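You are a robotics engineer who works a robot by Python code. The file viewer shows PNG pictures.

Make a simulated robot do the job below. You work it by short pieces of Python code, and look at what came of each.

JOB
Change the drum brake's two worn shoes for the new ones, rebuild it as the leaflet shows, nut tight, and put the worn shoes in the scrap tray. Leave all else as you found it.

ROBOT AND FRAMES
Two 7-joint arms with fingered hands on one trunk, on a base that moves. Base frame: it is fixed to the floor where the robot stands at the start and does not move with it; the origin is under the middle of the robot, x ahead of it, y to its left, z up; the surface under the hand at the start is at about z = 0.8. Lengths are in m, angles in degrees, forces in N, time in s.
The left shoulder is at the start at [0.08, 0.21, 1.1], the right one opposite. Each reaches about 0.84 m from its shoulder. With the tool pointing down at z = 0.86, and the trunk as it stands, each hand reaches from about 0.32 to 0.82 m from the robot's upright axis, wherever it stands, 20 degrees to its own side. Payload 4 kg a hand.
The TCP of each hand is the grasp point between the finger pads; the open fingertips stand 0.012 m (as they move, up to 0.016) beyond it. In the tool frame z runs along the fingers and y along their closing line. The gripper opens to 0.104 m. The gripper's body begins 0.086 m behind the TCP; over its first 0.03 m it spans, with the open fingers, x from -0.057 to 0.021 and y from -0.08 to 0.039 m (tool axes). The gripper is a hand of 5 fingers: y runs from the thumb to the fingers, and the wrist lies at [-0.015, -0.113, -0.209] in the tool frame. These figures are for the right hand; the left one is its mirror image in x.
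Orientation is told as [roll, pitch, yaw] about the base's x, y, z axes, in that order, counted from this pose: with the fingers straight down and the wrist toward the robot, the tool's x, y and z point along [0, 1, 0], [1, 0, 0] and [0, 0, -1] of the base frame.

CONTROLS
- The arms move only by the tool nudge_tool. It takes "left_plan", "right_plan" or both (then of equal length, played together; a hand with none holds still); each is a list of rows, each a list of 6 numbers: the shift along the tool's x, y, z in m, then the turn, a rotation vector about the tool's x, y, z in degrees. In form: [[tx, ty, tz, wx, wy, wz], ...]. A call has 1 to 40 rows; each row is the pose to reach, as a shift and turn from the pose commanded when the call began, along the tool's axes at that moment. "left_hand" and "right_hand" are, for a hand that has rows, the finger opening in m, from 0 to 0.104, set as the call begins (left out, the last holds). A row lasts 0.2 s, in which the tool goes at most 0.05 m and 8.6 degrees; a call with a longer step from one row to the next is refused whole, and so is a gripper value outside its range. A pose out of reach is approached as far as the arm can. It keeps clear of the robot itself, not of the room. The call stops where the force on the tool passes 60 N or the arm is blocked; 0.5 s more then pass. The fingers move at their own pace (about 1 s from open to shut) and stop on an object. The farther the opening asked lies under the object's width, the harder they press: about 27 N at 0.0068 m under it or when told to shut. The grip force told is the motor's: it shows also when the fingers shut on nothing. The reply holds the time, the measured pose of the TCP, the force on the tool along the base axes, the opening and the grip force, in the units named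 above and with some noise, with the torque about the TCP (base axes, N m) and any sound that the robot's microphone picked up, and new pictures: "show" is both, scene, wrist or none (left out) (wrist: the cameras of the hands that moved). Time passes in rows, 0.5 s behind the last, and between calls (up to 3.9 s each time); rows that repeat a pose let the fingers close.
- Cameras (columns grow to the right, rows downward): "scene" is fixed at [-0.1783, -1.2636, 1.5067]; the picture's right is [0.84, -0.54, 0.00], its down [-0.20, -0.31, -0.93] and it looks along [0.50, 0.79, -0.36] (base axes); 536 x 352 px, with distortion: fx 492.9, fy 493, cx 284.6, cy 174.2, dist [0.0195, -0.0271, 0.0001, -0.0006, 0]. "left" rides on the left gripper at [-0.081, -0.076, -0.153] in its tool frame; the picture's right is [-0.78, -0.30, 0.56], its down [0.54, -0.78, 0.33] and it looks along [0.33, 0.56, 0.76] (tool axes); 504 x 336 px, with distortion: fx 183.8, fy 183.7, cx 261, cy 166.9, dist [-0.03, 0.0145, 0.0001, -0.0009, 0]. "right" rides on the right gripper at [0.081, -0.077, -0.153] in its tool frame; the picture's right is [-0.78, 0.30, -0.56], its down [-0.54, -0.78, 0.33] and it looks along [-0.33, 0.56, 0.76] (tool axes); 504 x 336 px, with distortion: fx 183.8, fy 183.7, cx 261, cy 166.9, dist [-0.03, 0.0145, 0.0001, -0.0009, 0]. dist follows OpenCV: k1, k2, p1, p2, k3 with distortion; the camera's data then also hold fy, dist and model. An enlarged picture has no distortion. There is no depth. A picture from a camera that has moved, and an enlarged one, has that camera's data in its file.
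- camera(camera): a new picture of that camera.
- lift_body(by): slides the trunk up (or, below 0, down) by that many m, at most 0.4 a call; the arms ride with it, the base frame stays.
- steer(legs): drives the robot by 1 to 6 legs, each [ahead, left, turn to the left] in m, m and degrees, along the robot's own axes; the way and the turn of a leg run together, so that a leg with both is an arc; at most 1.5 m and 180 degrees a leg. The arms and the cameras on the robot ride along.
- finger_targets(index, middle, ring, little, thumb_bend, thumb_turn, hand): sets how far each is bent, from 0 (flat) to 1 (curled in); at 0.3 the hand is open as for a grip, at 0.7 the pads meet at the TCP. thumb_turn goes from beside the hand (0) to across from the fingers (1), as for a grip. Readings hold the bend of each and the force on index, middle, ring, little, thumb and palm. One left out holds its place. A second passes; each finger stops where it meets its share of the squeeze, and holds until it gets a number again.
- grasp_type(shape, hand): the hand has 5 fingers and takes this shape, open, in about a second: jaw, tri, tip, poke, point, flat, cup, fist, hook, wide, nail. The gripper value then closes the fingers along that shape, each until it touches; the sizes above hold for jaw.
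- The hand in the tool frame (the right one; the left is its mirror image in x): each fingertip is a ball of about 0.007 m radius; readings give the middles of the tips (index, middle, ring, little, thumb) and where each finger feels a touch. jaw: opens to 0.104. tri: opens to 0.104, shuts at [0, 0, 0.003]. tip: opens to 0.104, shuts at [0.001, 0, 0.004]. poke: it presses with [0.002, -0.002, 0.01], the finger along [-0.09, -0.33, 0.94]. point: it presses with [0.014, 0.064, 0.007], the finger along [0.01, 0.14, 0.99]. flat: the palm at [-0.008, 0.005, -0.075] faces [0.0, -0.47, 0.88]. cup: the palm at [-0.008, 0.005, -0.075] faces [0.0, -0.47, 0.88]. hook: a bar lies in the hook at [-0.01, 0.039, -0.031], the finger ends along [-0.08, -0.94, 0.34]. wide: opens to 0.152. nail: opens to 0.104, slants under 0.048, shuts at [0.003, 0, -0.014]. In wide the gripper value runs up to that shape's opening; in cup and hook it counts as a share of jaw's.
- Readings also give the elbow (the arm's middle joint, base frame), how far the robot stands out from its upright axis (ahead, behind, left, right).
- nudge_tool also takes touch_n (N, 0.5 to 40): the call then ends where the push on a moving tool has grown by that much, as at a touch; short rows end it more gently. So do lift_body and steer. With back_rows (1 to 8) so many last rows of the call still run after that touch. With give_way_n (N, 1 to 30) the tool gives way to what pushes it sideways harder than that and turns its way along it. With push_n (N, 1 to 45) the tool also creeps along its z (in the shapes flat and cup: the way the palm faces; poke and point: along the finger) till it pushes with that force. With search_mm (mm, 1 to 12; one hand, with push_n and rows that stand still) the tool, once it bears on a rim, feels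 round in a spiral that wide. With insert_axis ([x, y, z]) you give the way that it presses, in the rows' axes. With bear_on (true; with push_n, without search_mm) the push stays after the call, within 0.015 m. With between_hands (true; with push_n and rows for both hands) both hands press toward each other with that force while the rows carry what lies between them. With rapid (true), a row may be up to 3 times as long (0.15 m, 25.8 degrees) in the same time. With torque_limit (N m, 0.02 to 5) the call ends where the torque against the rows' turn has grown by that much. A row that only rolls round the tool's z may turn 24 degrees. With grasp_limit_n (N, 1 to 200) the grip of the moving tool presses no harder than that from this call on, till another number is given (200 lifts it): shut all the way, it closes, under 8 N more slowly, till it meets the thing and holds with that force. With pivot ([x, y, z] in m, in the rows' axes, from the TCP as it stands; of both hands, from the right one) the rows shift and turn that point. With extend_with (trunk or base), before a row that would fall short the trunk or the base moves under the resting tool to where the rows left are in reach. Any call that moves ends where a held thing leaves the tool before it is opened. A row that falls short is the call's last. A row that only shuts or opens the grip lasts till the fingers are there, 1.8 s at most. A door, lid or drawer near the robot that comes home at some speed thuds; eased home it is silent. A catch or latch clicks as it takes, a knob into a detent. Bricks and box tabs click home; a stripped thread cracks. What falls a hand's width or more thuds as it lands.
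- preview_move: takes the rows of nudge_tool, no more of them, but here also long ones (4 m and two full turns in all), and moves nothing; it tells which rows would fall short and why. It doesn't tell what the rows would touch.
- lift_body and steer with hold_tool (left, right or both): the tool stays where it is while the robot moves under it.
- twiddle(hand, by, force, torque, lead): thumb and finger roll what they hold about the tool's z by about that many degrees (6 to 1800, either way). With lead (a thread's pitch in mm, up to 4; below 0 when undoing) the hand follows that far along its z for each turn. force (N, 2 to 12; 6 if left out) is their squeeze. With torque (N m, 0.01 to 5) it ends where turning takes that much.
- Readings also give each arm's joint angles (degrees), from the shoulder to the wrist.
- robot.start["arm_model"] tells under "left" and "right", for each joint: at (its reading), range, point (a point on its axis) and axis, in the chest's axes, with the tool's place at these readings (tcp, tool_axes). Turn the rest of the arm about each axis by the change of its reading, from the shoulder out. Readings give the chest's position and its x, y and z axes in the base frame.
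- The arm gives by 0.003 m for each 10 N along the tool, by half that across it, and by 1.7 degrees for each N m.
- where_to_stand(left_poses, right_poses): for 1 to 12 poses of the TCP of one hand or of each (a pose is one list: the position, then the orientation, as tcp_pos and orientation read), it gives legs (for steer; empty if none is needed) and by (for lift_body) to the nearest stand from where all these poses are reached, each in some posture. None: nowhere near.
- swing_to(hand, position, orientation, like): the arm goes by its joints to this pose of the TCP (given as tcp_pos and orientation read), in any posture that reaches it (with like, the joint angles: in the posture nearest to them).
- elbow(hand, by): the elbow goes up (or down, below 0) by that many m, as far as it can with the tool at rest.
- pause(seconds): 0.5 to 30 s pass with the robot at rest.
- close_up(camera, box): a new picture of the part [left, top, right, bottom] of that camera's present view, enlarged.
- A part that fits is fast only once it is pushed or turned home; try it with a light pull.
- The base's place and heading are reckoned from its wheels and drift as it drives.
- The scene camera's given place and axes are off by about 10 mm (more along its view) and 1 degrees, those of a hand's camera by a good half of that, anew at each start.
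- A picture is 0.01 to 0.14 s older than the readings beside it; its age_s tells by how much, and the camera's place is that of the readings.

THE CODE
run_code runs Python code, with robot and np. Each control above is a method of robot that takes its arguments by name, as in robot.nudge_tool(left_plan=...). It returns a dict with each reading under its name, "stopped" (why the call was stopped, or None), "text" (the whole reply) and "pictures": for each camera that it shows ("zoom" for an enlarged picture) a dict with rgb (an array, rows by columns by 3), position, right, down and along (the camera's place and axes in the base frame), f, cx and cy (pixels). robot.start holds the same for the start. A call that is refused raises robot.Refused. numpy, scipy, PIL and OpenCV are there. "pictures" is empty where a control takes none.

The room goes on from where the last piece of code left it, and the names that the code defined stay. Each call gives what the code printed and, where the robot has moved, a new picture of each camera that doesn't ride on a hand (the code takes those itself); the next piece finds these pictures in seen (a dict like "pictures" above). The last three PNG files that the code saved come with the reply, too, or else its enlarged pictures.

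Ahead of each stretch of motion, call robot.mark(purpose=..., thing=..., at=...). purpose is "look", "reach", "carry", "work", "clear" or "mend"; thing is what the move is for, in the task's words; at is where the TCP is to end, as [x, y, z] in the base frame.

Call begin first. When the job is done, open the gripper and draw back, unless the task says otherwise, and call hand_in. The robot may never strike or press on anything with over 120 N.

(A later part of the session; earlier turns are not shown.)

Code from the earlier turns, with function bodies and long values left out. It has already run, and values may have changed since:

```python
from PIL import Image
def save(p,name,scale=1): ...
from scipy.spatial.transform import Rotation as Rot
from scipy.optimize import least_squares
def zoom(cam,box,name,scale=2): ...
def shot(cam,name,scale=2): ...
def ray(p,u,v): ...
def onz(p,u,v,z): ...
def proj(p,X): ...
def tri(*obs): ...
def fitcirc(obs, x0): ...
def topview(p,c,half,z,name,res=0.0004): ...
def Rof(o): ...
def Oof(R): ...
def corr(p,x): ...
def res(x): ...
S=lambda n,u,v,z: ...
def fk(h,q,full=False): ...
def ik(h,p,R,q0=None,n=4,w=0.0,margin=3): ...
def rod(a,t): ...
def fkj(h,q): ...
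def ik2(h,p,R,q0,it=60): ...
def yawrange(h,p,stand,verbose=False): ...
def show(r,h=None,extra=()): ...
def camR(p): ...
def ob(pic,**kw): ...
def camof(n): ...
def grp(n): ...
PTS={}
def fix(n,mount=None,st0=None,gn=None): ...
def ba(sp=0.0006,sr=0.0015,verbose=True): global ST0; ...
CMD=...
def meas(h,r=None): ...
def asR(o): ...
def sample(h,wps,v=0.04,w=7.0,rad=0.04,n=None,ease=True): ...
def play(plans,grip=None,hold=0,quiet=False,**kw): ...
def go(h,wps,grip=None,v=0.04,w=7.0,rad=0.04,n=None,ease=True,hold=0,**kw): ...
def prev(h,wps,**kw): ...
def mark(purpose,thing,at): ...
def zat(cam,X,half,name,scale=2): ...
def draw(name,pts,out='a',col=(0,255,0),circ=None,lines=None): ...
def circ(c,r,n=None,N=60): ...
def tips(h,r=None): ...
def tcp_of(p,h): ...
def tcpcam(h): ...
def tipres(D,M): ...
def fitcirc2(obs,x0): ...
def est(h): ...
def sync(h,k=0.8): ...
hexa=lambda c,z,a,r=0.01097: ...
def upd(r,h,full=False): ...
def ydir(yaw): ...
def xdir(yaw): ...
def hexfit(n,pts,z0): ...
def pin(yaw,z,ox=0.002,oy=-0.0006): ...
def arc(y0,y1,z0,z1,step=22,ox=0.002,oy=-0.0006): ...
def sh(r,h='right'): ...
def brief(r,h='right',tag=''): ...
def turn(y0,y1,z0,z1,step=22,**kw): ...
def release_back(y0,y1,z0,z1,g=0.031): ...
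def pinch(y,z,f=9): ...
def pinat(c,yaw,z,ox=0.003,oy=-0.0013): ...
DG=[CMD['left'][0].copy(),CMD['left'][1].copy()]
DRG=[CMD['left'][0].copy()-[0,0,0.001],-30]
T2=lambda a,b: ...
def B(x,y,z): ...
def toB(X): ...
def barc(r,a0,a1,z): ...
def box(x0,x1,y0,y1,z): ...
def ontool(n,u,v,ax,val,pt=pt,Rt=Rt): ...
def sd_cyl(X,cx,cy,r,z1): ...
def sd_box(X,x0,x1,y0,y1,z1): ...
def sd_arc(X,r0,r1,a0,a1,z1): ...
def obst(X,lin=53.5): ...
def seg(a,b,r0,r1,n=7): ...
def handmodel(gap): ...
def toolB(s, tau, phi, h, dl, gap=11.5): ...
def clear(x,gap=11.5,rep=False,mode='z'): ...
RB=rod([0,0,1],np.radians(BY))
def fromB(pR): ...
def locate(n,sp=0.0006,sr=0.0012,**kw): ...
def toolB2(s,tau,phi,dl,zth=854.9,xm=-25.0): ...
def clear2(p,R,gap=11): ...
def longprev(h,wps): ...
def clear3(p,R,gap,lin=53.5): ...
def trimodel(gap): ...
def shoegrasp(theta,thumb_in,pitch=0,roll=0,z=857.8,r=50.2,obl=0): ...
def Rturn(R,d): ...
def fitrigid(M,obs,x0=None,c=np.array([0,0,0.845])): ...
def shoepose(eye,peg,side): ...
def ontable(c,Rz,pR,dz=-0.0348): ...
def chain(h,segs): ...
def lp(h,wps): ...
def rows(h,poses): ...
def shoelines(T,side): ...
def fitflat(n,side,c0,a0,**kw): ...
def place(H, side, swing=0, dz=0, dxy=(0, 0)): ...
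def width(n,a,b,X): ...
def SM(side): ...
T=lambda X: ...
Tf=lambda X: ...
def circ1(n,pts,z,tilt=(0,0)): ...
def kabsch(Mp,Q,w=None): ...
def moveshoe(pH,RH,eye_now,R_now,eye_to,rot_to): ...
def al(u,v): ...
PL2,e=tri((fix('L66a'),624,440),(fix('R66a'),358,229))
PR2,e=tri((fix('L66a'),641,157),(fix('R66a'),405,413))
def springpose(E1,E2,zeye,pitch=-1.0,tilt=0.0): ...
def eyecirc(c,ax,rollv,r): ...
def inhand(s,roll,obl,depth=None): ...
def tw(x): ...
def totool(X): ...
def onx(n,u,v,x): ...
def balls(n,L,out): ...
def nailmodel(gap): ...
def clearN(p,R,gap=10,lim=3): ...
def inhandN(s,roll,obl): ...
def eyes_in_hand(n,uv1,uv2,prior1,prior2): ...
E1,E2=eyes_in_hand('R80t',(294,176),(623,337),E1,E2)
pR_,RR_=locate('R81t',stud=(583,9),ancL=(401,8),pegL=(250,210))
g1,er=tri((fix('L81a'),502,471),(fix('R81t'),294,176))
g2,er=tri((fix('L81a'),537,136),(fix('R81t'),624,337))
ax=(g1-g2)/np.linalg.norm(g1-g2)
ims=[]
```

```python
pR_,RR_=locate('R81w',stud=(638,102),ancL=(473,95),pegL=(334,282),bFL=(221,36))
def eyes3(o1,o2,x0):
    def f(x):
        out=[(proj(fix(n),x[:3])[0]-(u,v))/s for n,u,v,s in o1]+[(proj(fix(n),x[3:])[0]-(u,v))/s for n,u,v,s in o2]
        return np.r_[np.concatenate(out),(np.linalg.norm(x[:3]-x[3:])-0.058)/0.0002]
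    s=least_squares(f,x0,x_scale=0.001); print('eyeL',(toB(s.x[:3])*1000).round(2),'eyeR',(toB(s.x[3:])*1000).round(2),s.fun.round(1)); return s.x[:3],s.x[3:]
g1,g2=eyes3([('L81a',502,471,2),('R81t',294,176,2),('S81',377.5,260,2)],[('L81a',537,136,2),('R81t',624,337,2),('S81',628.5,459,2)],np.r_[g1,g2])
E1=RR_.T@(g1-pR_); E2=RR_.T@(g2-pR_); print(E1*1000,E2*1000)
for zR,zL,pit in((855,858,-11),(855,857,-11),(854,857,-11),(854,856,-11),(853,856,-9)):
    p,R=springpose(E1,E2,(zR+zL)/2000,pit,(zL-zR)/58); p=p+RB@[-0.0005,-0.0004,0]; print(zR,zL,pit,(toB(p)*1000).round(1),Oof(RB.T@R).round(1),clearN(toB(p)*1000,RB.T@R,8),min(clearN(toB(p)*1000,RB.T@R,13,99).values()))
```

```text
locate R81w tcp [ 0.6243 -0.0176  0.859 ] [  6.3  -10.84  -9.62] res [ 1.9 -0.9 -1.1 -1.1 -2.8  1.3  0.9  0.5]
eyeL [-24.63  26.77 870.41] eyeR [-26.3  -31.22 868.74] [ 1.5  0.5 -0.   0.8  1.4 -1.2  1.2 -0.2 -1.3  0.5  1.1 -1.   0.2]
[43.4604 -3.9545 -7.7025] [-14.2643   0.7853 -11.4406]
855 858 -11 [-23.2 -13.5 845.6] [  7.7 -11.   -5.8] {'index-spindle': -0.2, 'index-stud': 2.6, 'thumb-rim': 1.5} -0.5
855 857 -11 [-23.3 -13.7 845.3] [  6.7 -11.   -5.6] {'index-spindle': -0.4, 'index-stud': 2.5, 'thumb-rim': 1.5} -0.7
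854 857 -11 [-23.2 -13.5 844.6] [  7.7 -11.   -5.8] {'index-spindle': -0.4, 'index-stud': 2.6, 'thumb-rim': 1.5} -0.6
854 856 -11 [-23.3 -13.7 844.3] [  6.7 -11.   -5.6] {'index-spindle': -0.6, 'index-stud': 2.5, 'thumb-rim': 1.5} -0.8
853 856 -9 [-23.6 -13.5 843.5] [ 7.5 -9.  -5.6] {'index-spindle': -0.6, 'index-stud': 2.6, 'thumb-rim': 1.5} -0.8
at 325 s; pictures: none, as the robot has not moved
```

```python
it,er=tri((fix('L81a'),443,228),(fix('R81t'),557,232)); print('index',toB(it)*1000,er,RR_.T@(it-pR_)*1000)
tt,er=tri((fix('L81a'),603,203),(fix('R81t'),524,357),(fix('S81'),462,410)); print('thumb',toB(tt)*1000,er,RR_.T@(tt-pR_)*1000)
tp,er=tri((fix('L81a'),747,181),(fix('R81t'),468,474)); print('thumb IP pin',toB(tp)*1000,er,RR_.T@(tp-pR_)*1000)
dp,er=tri((fix('L81a'),334,264),(fix('R81t'),570,124)); print('index DIP pin',toB(dp)*1000,er,RR_.T@(dp-pR_)*1000)
def balls2(n,L,out,p_,R_):
    p=fix(n); ls=[]
    for c,r in L:
        X=p_+R_@(np.array(c)/1000); ls.append(circ(X,r/1000,X-np.array(p['position'])))
    draw(n,[],out,lines=ls)
L=[((3.2,11.3,-13.5),6.8),((2.3,27.5,-17.3),7),((3.5,41,-37),7.7),((2.3,-12.5,-14.3),8.2),((-0.5,-32.5,-18),8.7)]
balls2('L81a',L,'a',pR_,RR_); balls2('R81t',L,'b',pR_,RR_); balls2('S81',L,'c',pR_,RR_)
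```

```text
index [-14.4738 -16.0251 872.6633] [0.0007, 0.0007] [  2.3332  11.3075 -11.6055]
thumb [-37.2118 -13.6299 869.897 ] [0.0, 0.0001, 0.0001] [  2.2177 -11.667  -13.2088]
thumb IP pin [-58.7969  -6.0882 872.2646] [0.0002, 0.0002] [  7.8586 -33.145  -19.1476]
index DIP pin [  0.9156 -12.0746 878.6537] [0.0005, 0.0005] [  8.3682  26.9887 -14.056 ]
at 325 s; pictures: a.png, b.png, c.png
```

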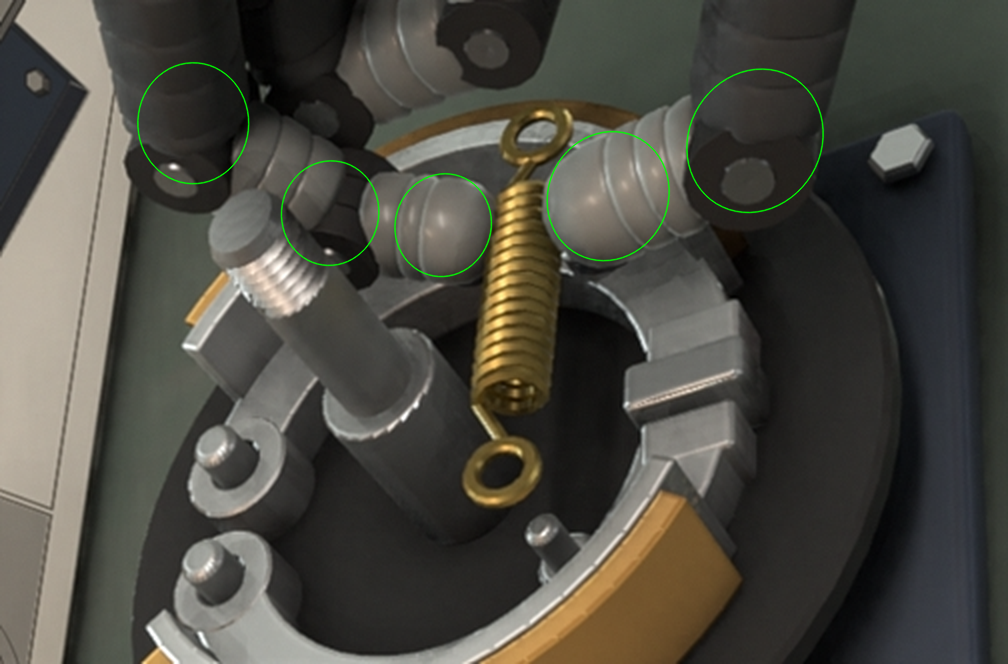

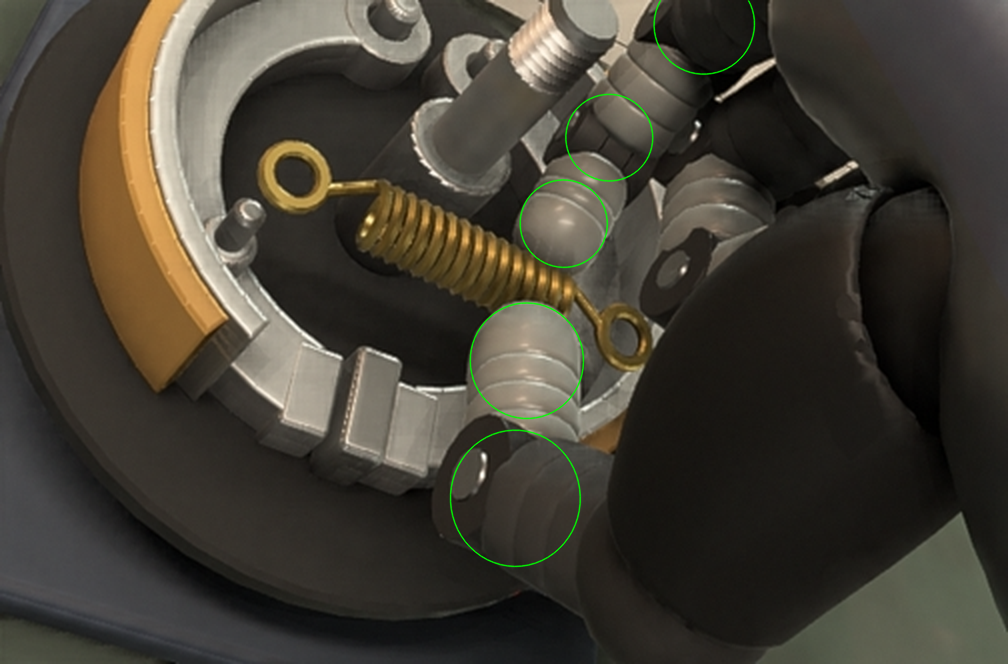

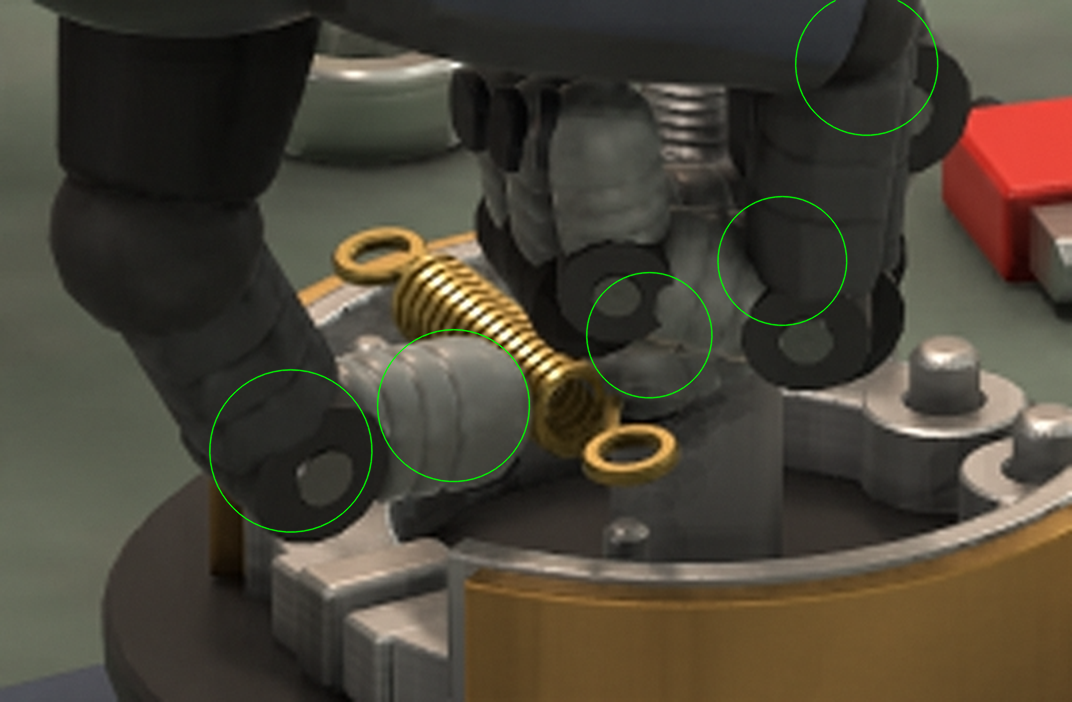

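```python
CMD['right']=[pR_.copy(),RR_.copy()]
bias=RB@np.array([-0.0003,-0.0005,0])
pS,RS=springpose(E1,E2,0.85675,-12,1.5/58); pS=pS+bias; print(pS-pR_,Oof(RS))
mark('work','spring onto its pegs',pS)
ps=[(pR_+(pS+[0,0,0.005]-pR_)*np.array(k),RS) for k in((0.4,0.4,0.15),(0.9,0.9,0.5),(1,1,0.85),(1,1,1))]
r=play({'right':ps}); sh(r)
zoom('right',[215,150,305,250],'R82t')
zat('left',B(-0.02,0.0,0.865),30,'L82a')
zat('scene',B(-0.02,0.0,0.868),18,'S82')
```

```text
[ 0.0006  0.0021 -0.0127] [  6.2336 -12.      -8.3853]
t 326.1 stopped: None
  right pos [0.6264, -0.0142, 0.8515] ori [6.4, -11.9, -8.6] F [0.1, -0.1, -0.1] M [0.01, 0.0, -0.01] gap 0.0067 grip 5.3 ff [4.5, 0.0, 0.0, 0.1, 4.4, 0.0]
  + right_touch [[0.002, 0.0037, -0.0123], None, None, None, [0.0033, -0.0069, -0.0134]]
  + right joints allow a turn about the tool's z of [30.0, -260.0]
    meas-cmd mm [1.5 1.3 0.3] deg [ 0.18  0.07 -0.18] q [42.7, 13.5, -75.2, 131.0, -15.4, -93.5, 40.2] chest z 1.104
    tips [0.004, 0.0086, -0.0136] [0.0019, -0.0129, -0.0157] touch [[0.002, 0.0037, -0.0123], None, None, None, [0.0033, -0.0069, -0.0134]] meanF None
at 326 s; pictures: scene, R82t.png, L82a.png, S82.png
```

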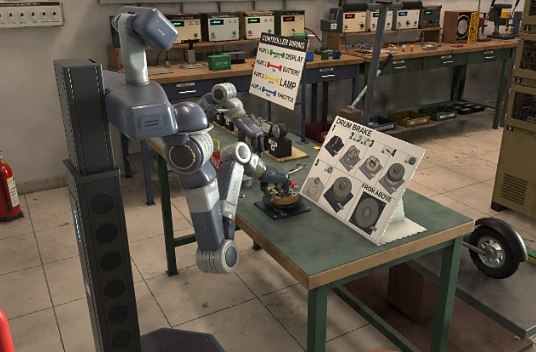

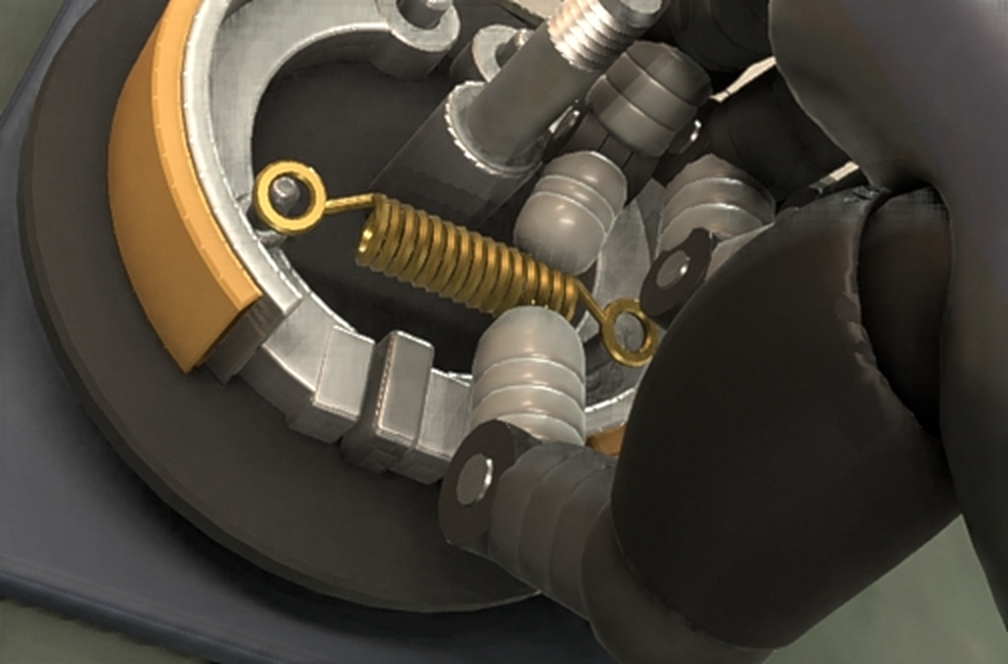

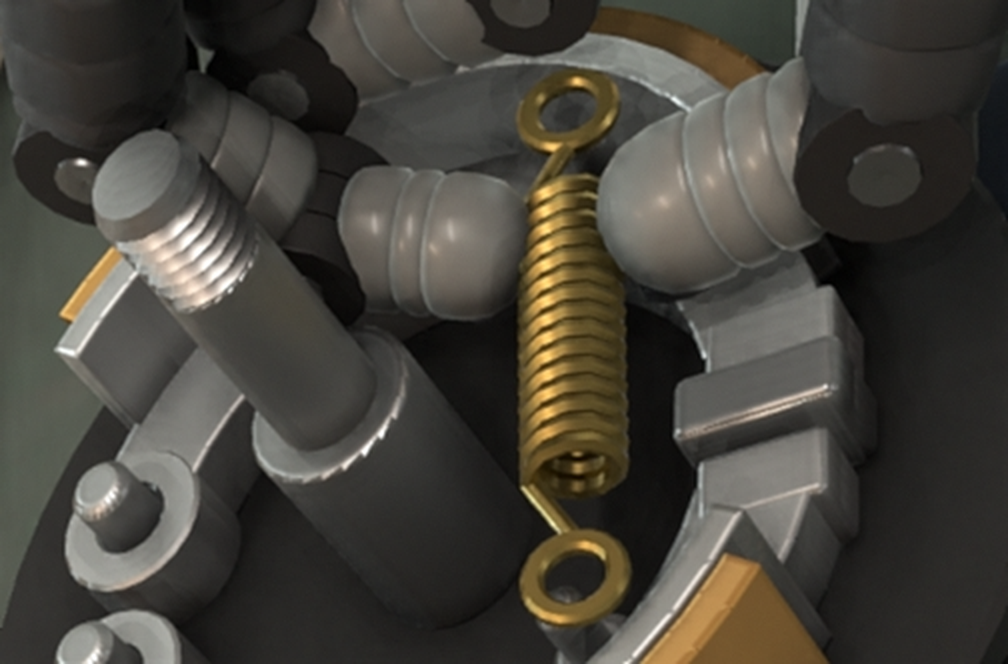

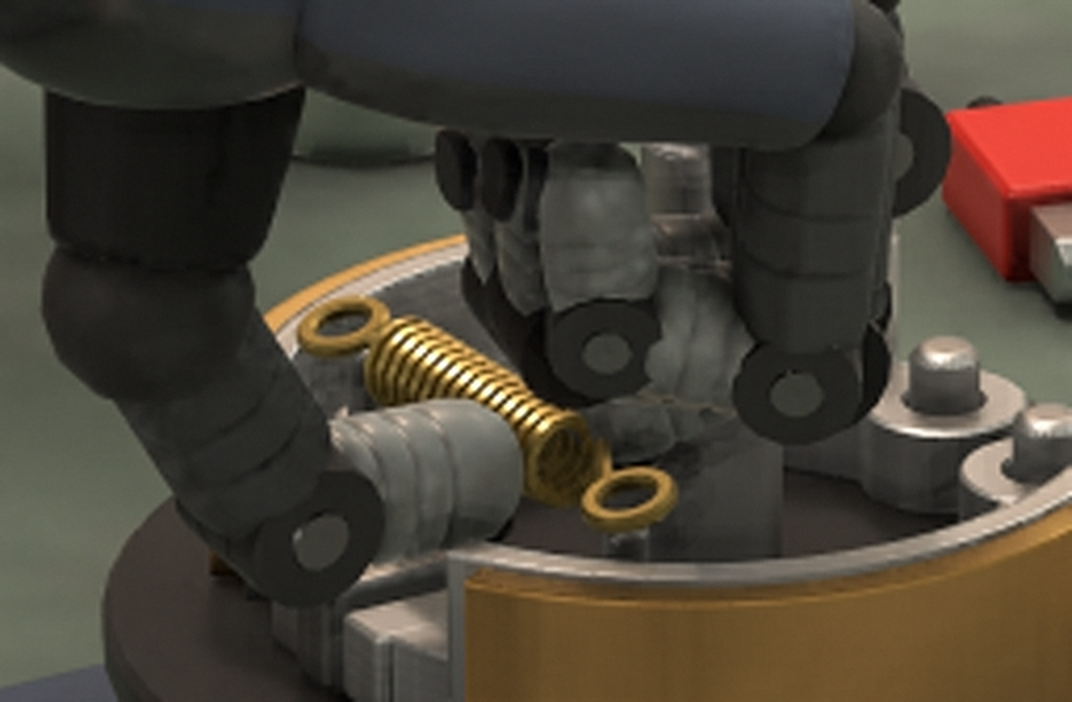

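```python
pL,RL=locate('L82a',stud=(137,176),ancR=(99,490),ancL=(85,646))
zoom('right',[195,135,305,245],'R82w')
pR_,RR_=locate('R82t',pegL=(287,187))
g1,g2=eyes3([('L82a',575,579,2.5),('R82t',290,197,2),('S82',343.5,332,2)],[('L82a',569,111,2.5),('R82t',630,331,2),('S82',628,503,2)],np.r_[g1,g2])
print(toB(PL2)*1000,toB(PR2)*1000)
ax=(g1-g2)/np.linalg.norm(g1-g2); ims=[]
for rv in (-30,-24,-18,-12):
    n=rod(ax,np.radians(rv))@np.cross(np.cross(ax,[0,0,1]),ax)
    draw('S82',[],'t',lines=[circ(c,0.0043,n) for c in(g1,g2)]); im=np.array(Image.open('t.png')); ims.append(np.vstack([im[280:380,290:400],im[450:550,575:685]]))
Image.fromarray(np.hstack(ims)).resize((1320,600),Image.LANCZOS).save('a.png')
```

```text
locate L82a tcp [0.63   0.1714 0.9297] [ -0.03  -0.27 -65.08] res [ 1.4 -2.2  1.1 -1.3 -2.8  3.6]
locate R82t tcp [ 0.6247 -0.015   0.8504] [  6.4  -11.91  -8.6 ] res [ 0.3 -0.4]
eyeL [-28.1   28.84 861.56] eyeR [-25.28 -29.05 862.32] [ 1.9  0.8  0.8 -1.1  0.6 -0.5  1.4  0.5  0.9 -0.7  0.5 -0.3 -0.2]
[-24.9428  29.1621 858.8781] [-25.3434 -28.4475 858.9762]
at 326 s; pictures: R82w.png, t.png, a.png
```

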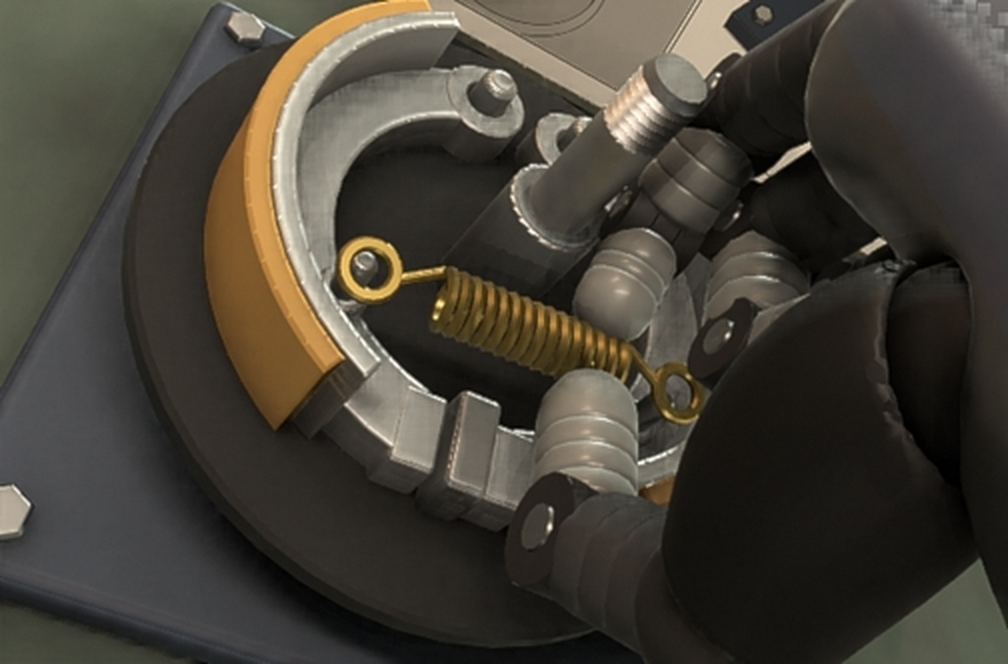

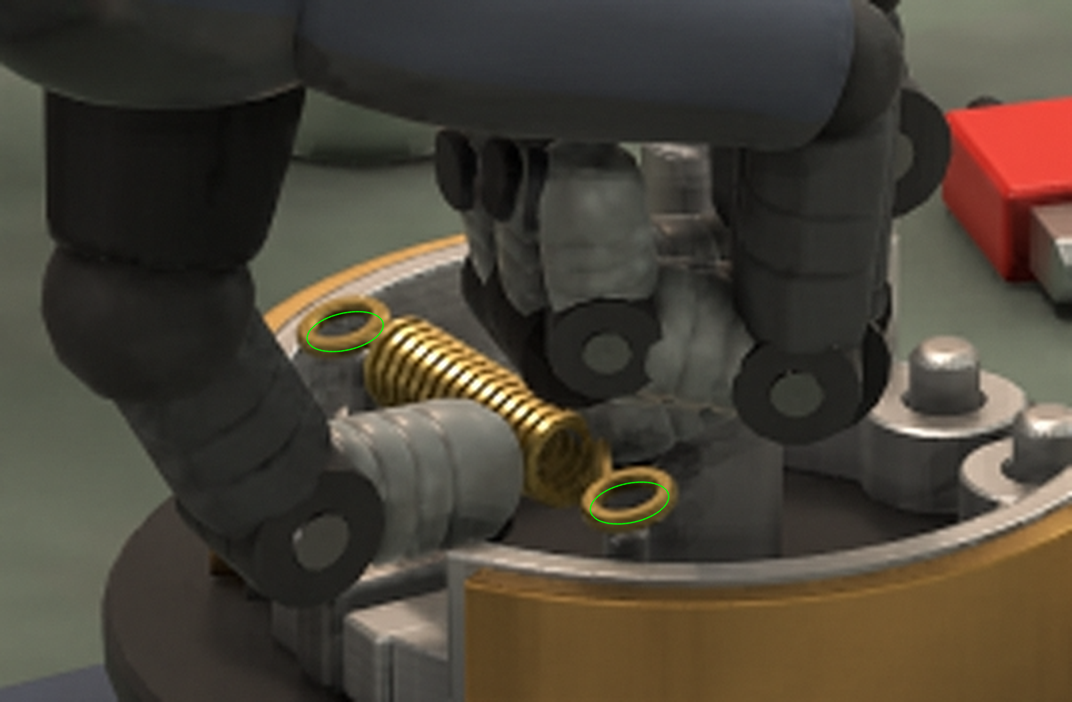

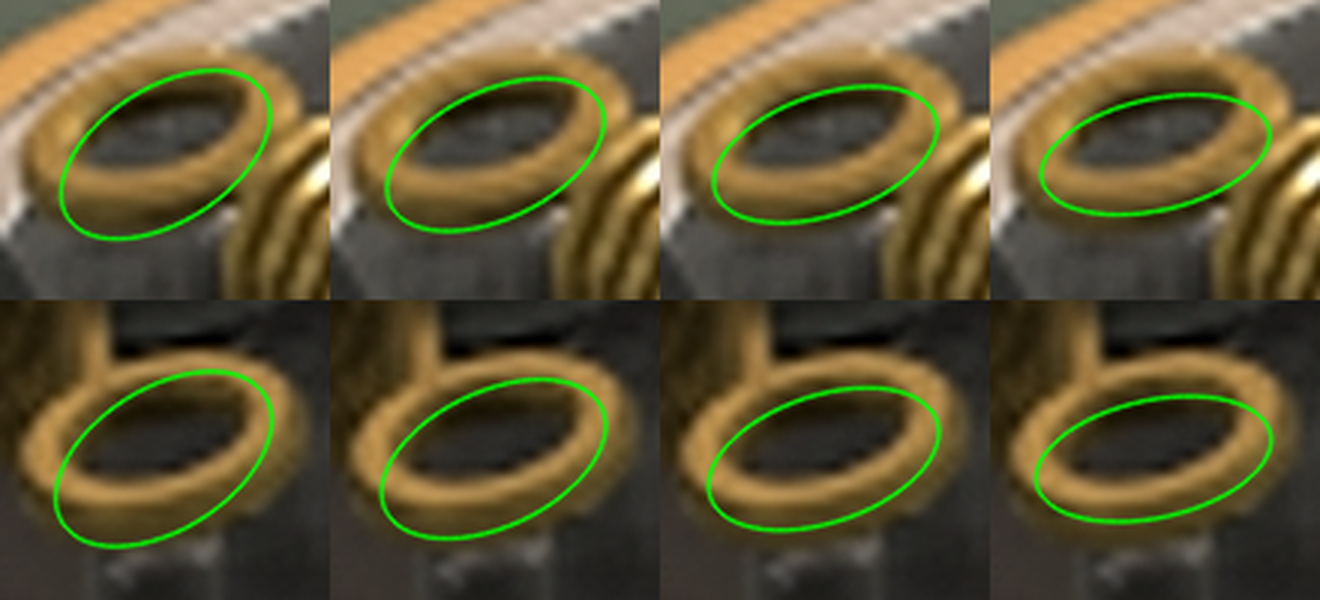

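```python
pR_,RR_=locate('R82w',stud=(677,80),ancL=(500,83),pegL=(367,262),bFL=(245,27),bNL=(5,511))
E1=RR_.T@(g1-pR_); E2=RR_.T@(g2-pR_); print(E1*1000,E2*1000)
CMD['right']=[pR_.copy(),RR_.copy()]
bias=RB@np.array([-0.0001,-0.0004,0])
ps=[]
for zR,zL in((862.2,862.2),(861.5,862),(860,860.7),(858.3,859.2),(856.8,857.7),(856,857)):
    p,R=springpose(E1,E2,(zR+zL)/2000,-9,(zL-zR)/58); p=p+bias; ps.append((p,R)); print(zR,zL,(toB(p)*1000).round(1),Oof(RB.T@R).round(1),clearN(toB(p)*1000-[0,0,1.2],RB.T@R,8))
mid=(0.5*(pR_+ps[0][0]),Rot.from_matrix([RR_,ps[0][1]]).mean().as_matrix())
r=play({'right':[mid]+ps},touch_n=3); sh(r)
zoom('right',[215,150,305,250],'R83t')
zat('left',B(-0.02,0.003,0.86),32,'L83a')
zat('scene',B(-0.02,0.0,0.868),18,'S83')
```

```text
locate R82w tcp [ 0.6243 -0.015   0.8517] [  6.4  -11.94  -8.66] res [ 3.3 -1.3  0.8  0.  -2.5  0.9  1.5  0.8 -1.6 -1.1]
[42.6098 -6.5842 -6.7255] [-14.4666   2.025  -12.0836]
862.2 862.2 [-23.3 -13.4 851.7] [ 6.7 -9.  -9. ] {'index-spindle': 2.0}
861.5 862 [-23.3 -13.3 851.1] [ 7.2 -9.  -9.1] {'index-spindle': 1.7}
860 860.7 [-23.3 -13.3 849.7] [ 7.4 -9.  -9.2] {'index-spindle': 1.1}
858.3 859.2 [-23.3 -13.2 848.1] [ 7.6 -9.  -9.2] {'index-spindle': 0.7, 'thumb-rim': 2.9}
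856.8 857.7 [-23.3 -13.2 846.6] [ 7.6 -9.  -9.2] {'index-spindle': 0.3, 'thumb-rim': 2.8}
856 857 [-23.3 -13.2 845.8] [ 7.7 -9.  -9.2] {'index-spindle': 0.3, 'thumb-rim': 2.8}
t 327.8 stopped: None
  right pos [0.6249, -0.0143, 0.8442] ori [7.3, -9.3, -11.9] F [-0.1, 0.7, -0.6] M [-0.02, -0.01, 0.01] gap 0.0058 grip 4.9 ff [4.3, 0.0, 0.0, 0.0, 3.9, 0.0]
  + right_touch [[0.0031, 0.0049, -0.0132], None, None, None, [0.0025, -0.0063, -0.0141]]
  + right joints allow a turn about the tool's z of [20.0, -260.0]
    meas-cmd mm [ 0.4  0.5 -1.6] deg [-0.49 -0.2   0.11] q [38.8, 15.3, -72.1, 129.4, -14.5, -96.7, 44.8] chest z 1.104
    tips [0.004, 0.0086, -0.0136] [0.0022, -0.0118, -0.0152] touch [[0.0031, 0.0049, -0.0132], None, None, None, [0.0025, -0.0063, -0.0141]] meanF None
at 328 s; pictures: scene, R83t.png, L83a.png, S83.png
```

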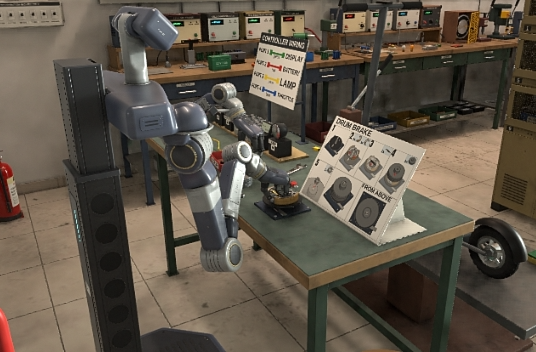

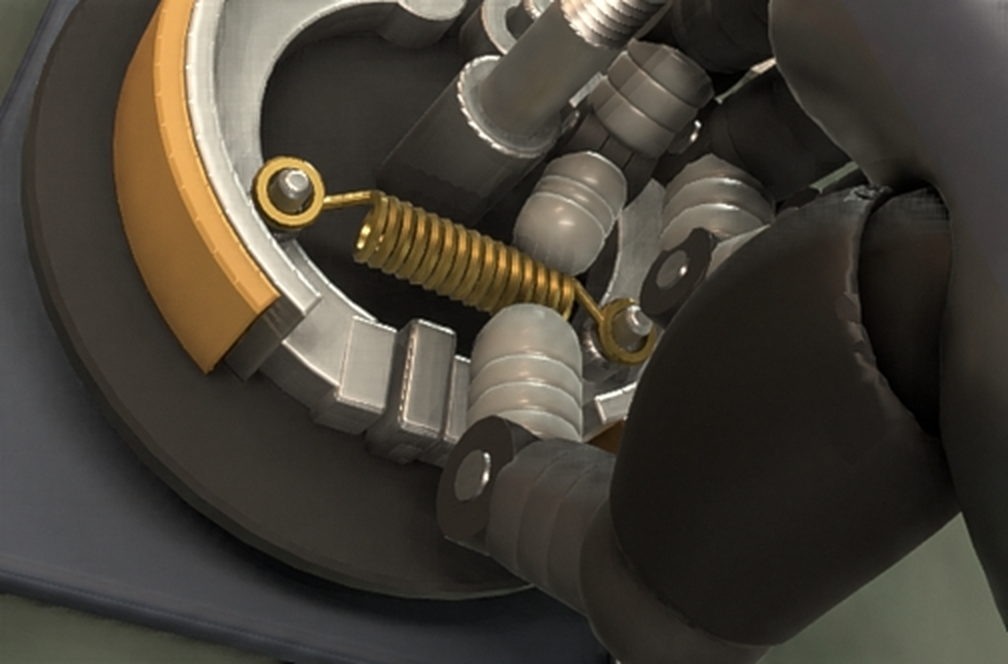

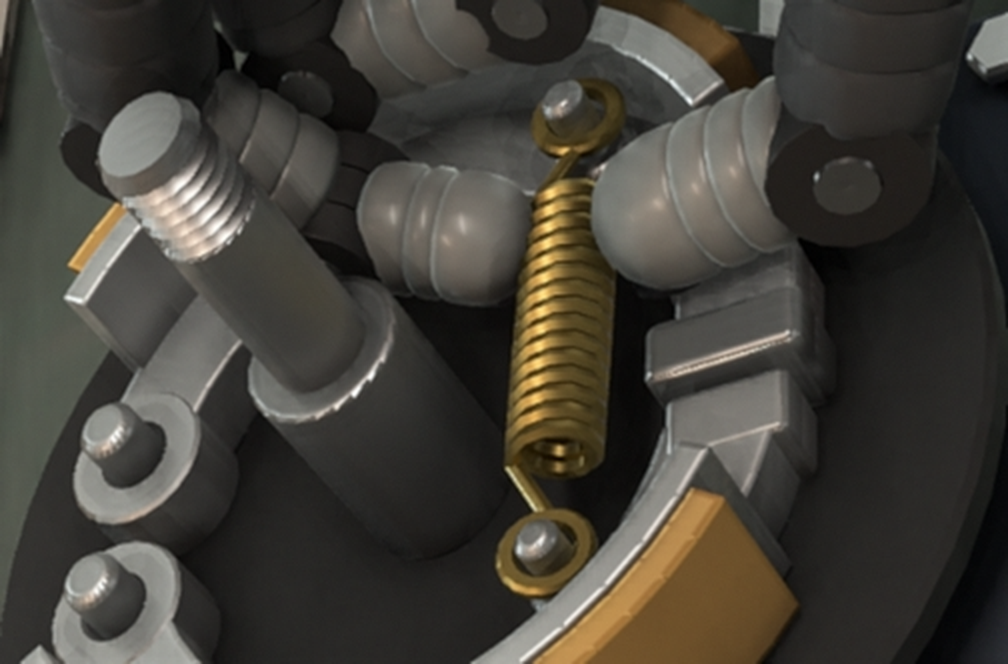

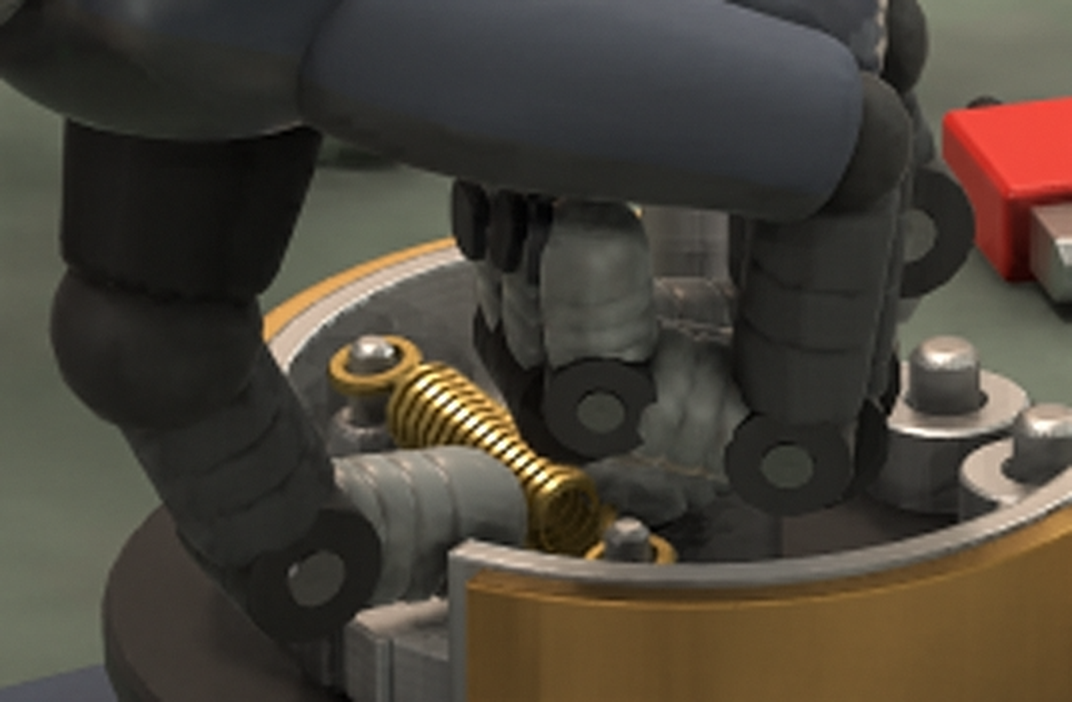

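```python
p0,R0_=CMD['right']
WR=(np.array([0.59,-0.17,0.92]),Rof([10,-3,25]))
wps=[(p0+[0,-0.002,0.02],R0_),(p0+[-0.004,-0.02,0.055],R0_),WR]
print(lp('right',wps))
mark('clear','spring',WR[0])
ps=[(p0+[0,-0.0003,0],R0_)]*3+[(p0+[0,-0.0008,0.004],R0_)]+sample('right',wps,v=0.03,rad=0.012)[1:]
for p,R in ps[:8]: print(toB(p).round(4),clearN(toB(p)*1000-[0,0,1.2],RB.T@R,15))
r=play({'right':ps},{'right':0.015}); sh(r)
zat('left',B(-0.01,0.0,0.855),42,'L84a')
zat('right',B(-0.0,0.0,0.86),50,'R84a')
zat('scene',B(-0.02,0.0,0.868),18,'S84')
```

```text
every row is in reach
[-0.0233 -0.0135  0.8458] {'index-spindle': 0.3, 'thumb-cam': 2.9}
[-0.0233 -0.0135  0.8458] {'index-spindle': 0.3, 'thumb-cam': 2.9}
[-0.0233 -0.0135  0.8458] {'index-spindle': 0.3, 'thumb-cam': 2.9}
[-0.0233 -0.014   0.8498] {'index-spindle': 1.3, 'thumb-rim': 2.8}
[-0.0238 -0.0188  0.8723] {}
[-0.0261 -0.032   0.896 ] {}
[-0.0301 -0.055   0.9038] {}
[-0.034  -0.078   0.9071] {}
t 331.6 stopped: None
  right pos [0.5915, -0.1708, 0.9201] ori [9.8, -3.3, 25.3] F [0.8, -0.7, 0.6] M [0.0, 0.04, -0.03] gap 0.0151 grip 0.0 ff [0.0, 0.2, 0.1, 0.1, 0.0, 0.0]
  + right joints allow a turn about the tool's z of [120.0, -170.0]
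    meas-cmd mm [ 1.5 -0.8  0.1] deg [-0.05 -0.36  0.29] q [71.6, 41.2, -42.6, 121.5, 69.9, -105.7, -3.8] chest z 1.1037
    tips [0.0032, 0.0146, -0.014] [0.0015, -0.0161, -0.0148] touch None meanF None
at 332 s; pictures: scene, L84a.png, R84a.png, S84.png
```

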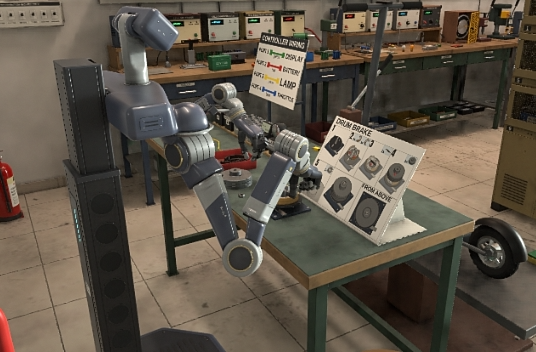

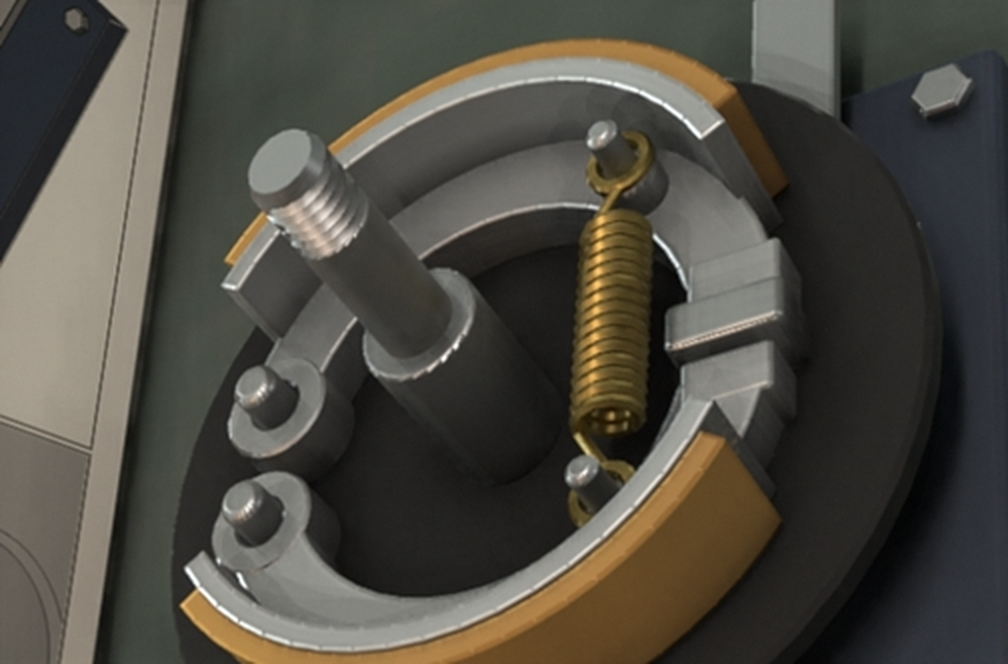

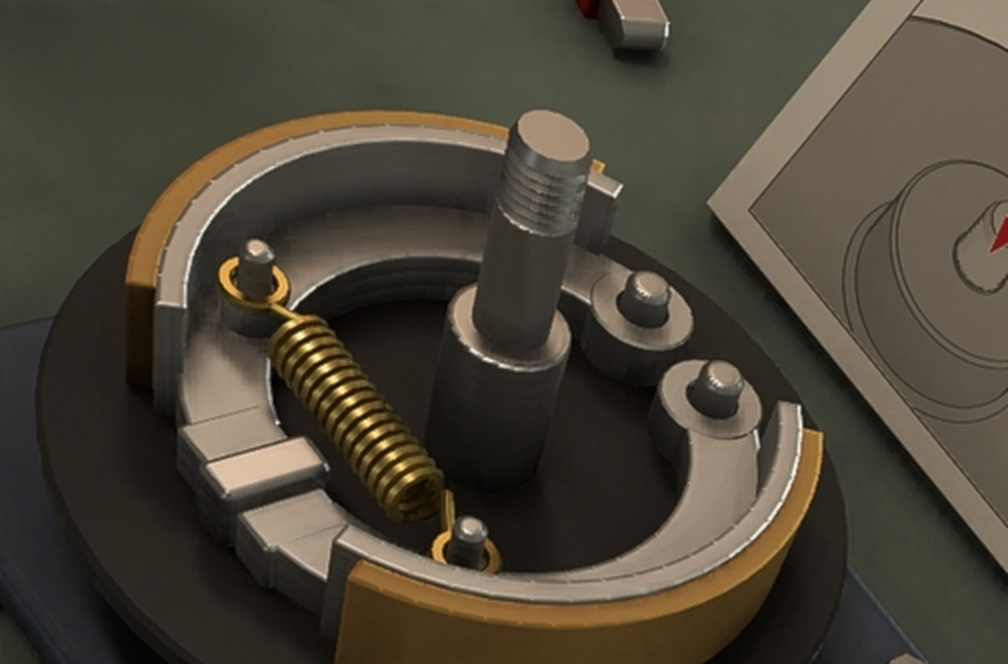

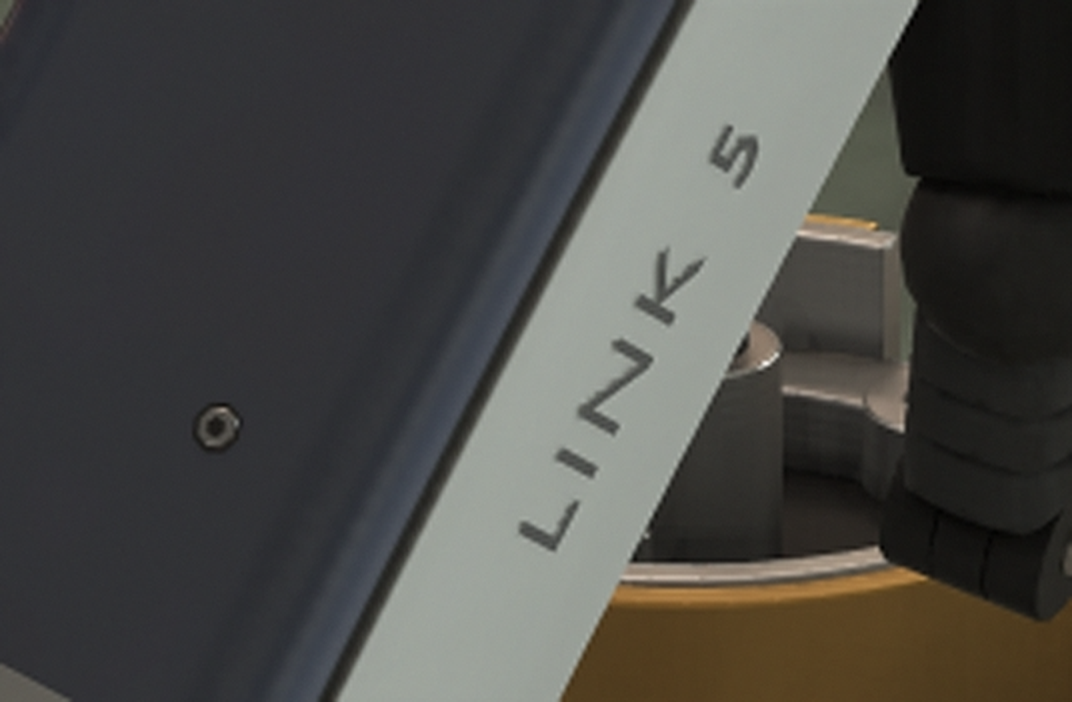

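```python
pL,RL=locate('L84a',stud=(279,162),bNR=(942,85),ancL=(237,502),ancR=(251,385))
pR_,RR_=locate('R84a',stud=(554,136),ancR=(722,373),ancL=(650,283),leaf=(707,204))
a,er=tri((fix('L84a'),580,469),(fix('R84a'),257,248)); print('pegL',toB(a)*1000,er)
a,er=tri((fix('L84a'),601,134),(fix('R84a'),470,525)); print('pegR',toB(a)*1000,er)
a,er=tri((fix('L84a'),620,163),(fix('R84a'),466,556)); print('eyeR',toB(a)*1000,er)
a,er=tri((fix('L84a'),603,494),(fix('R84a'),255,283)); print('eyeL',toB(a)*1000,er)
CMD['left']=[pL.copy(),RL.copy()]; CMD['right']=[pR_.copy(),RR_.copy()]
print(DRG,DG)
shot('left','L84w')
zat('right',np.array([0.62,0.2725,0.83]),30,'R84d')
```

```text
locate L84a tcp [0.6299 0.1706 0.9296] [ -0.03  -0.23 -65.13] res [-0.3 -1.1 -2.5  1.6  1.8 -1.5  0.6  0.3]
locate R84a tcp [ 0.5911 -0.172   0.9197] [ 9.81 -3.23 25.35] res [-0.6 -2.4  1.1  0.6 -0.2  0.5  0.4  0.9]
pegL [-24.6764  28.9493 859.0061] [0.0, 0.0]
pegR [-25.3691 -28.5435 858.9401] [0.0002, 0.0002]
eyeR [-25.1378 -28.9528 851.7976] [0.0002, 0.0002]
eyeL [-24.7661  28.7209 851.8854] [0.0001, 0.0001]
[array([0.6204, 0.2725, 0.8468]), -30] [array([ 0.6478, -0.0022,  0.8845]), array([[ 0.7071,  0.7071,  0.    ],
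       [ 0.7071, -0.7071,  0.    ],
       [ 0.    ,  0.    , -1.    ]])]
at 332 s; pictures: L84w.png, R84d.png
```

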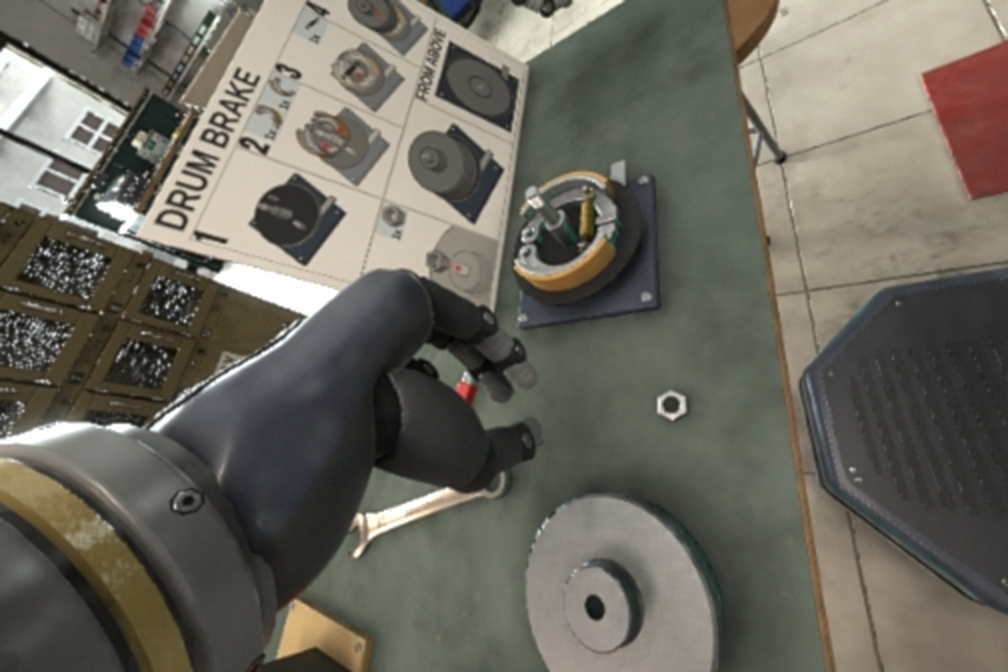

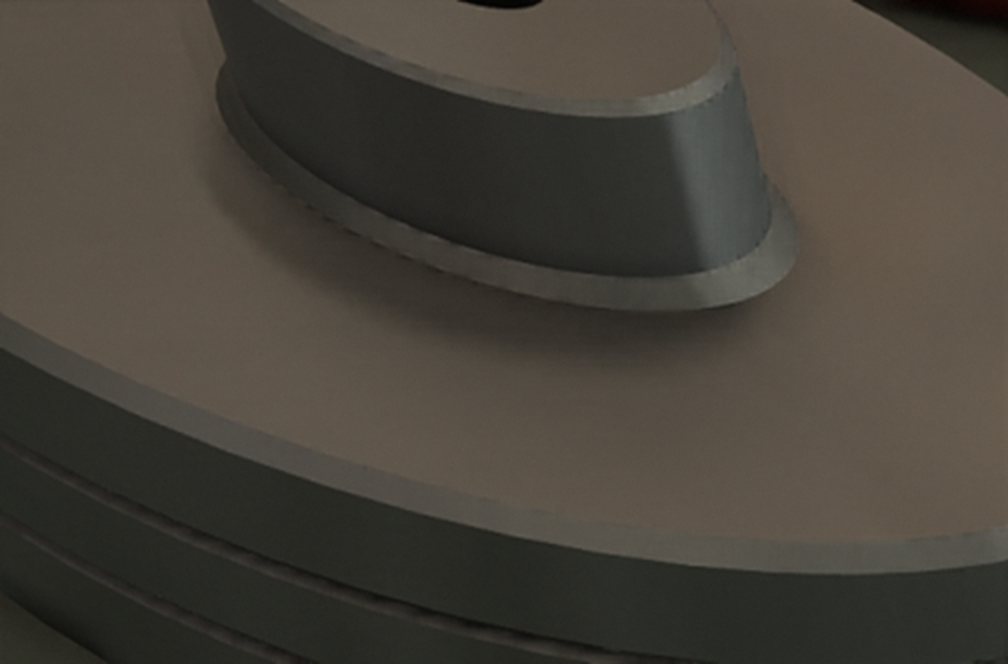

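```python
zoom('left',[265,270,345,330],'L84d')
```

```text
at 332 s; pictures: L84d.png
```

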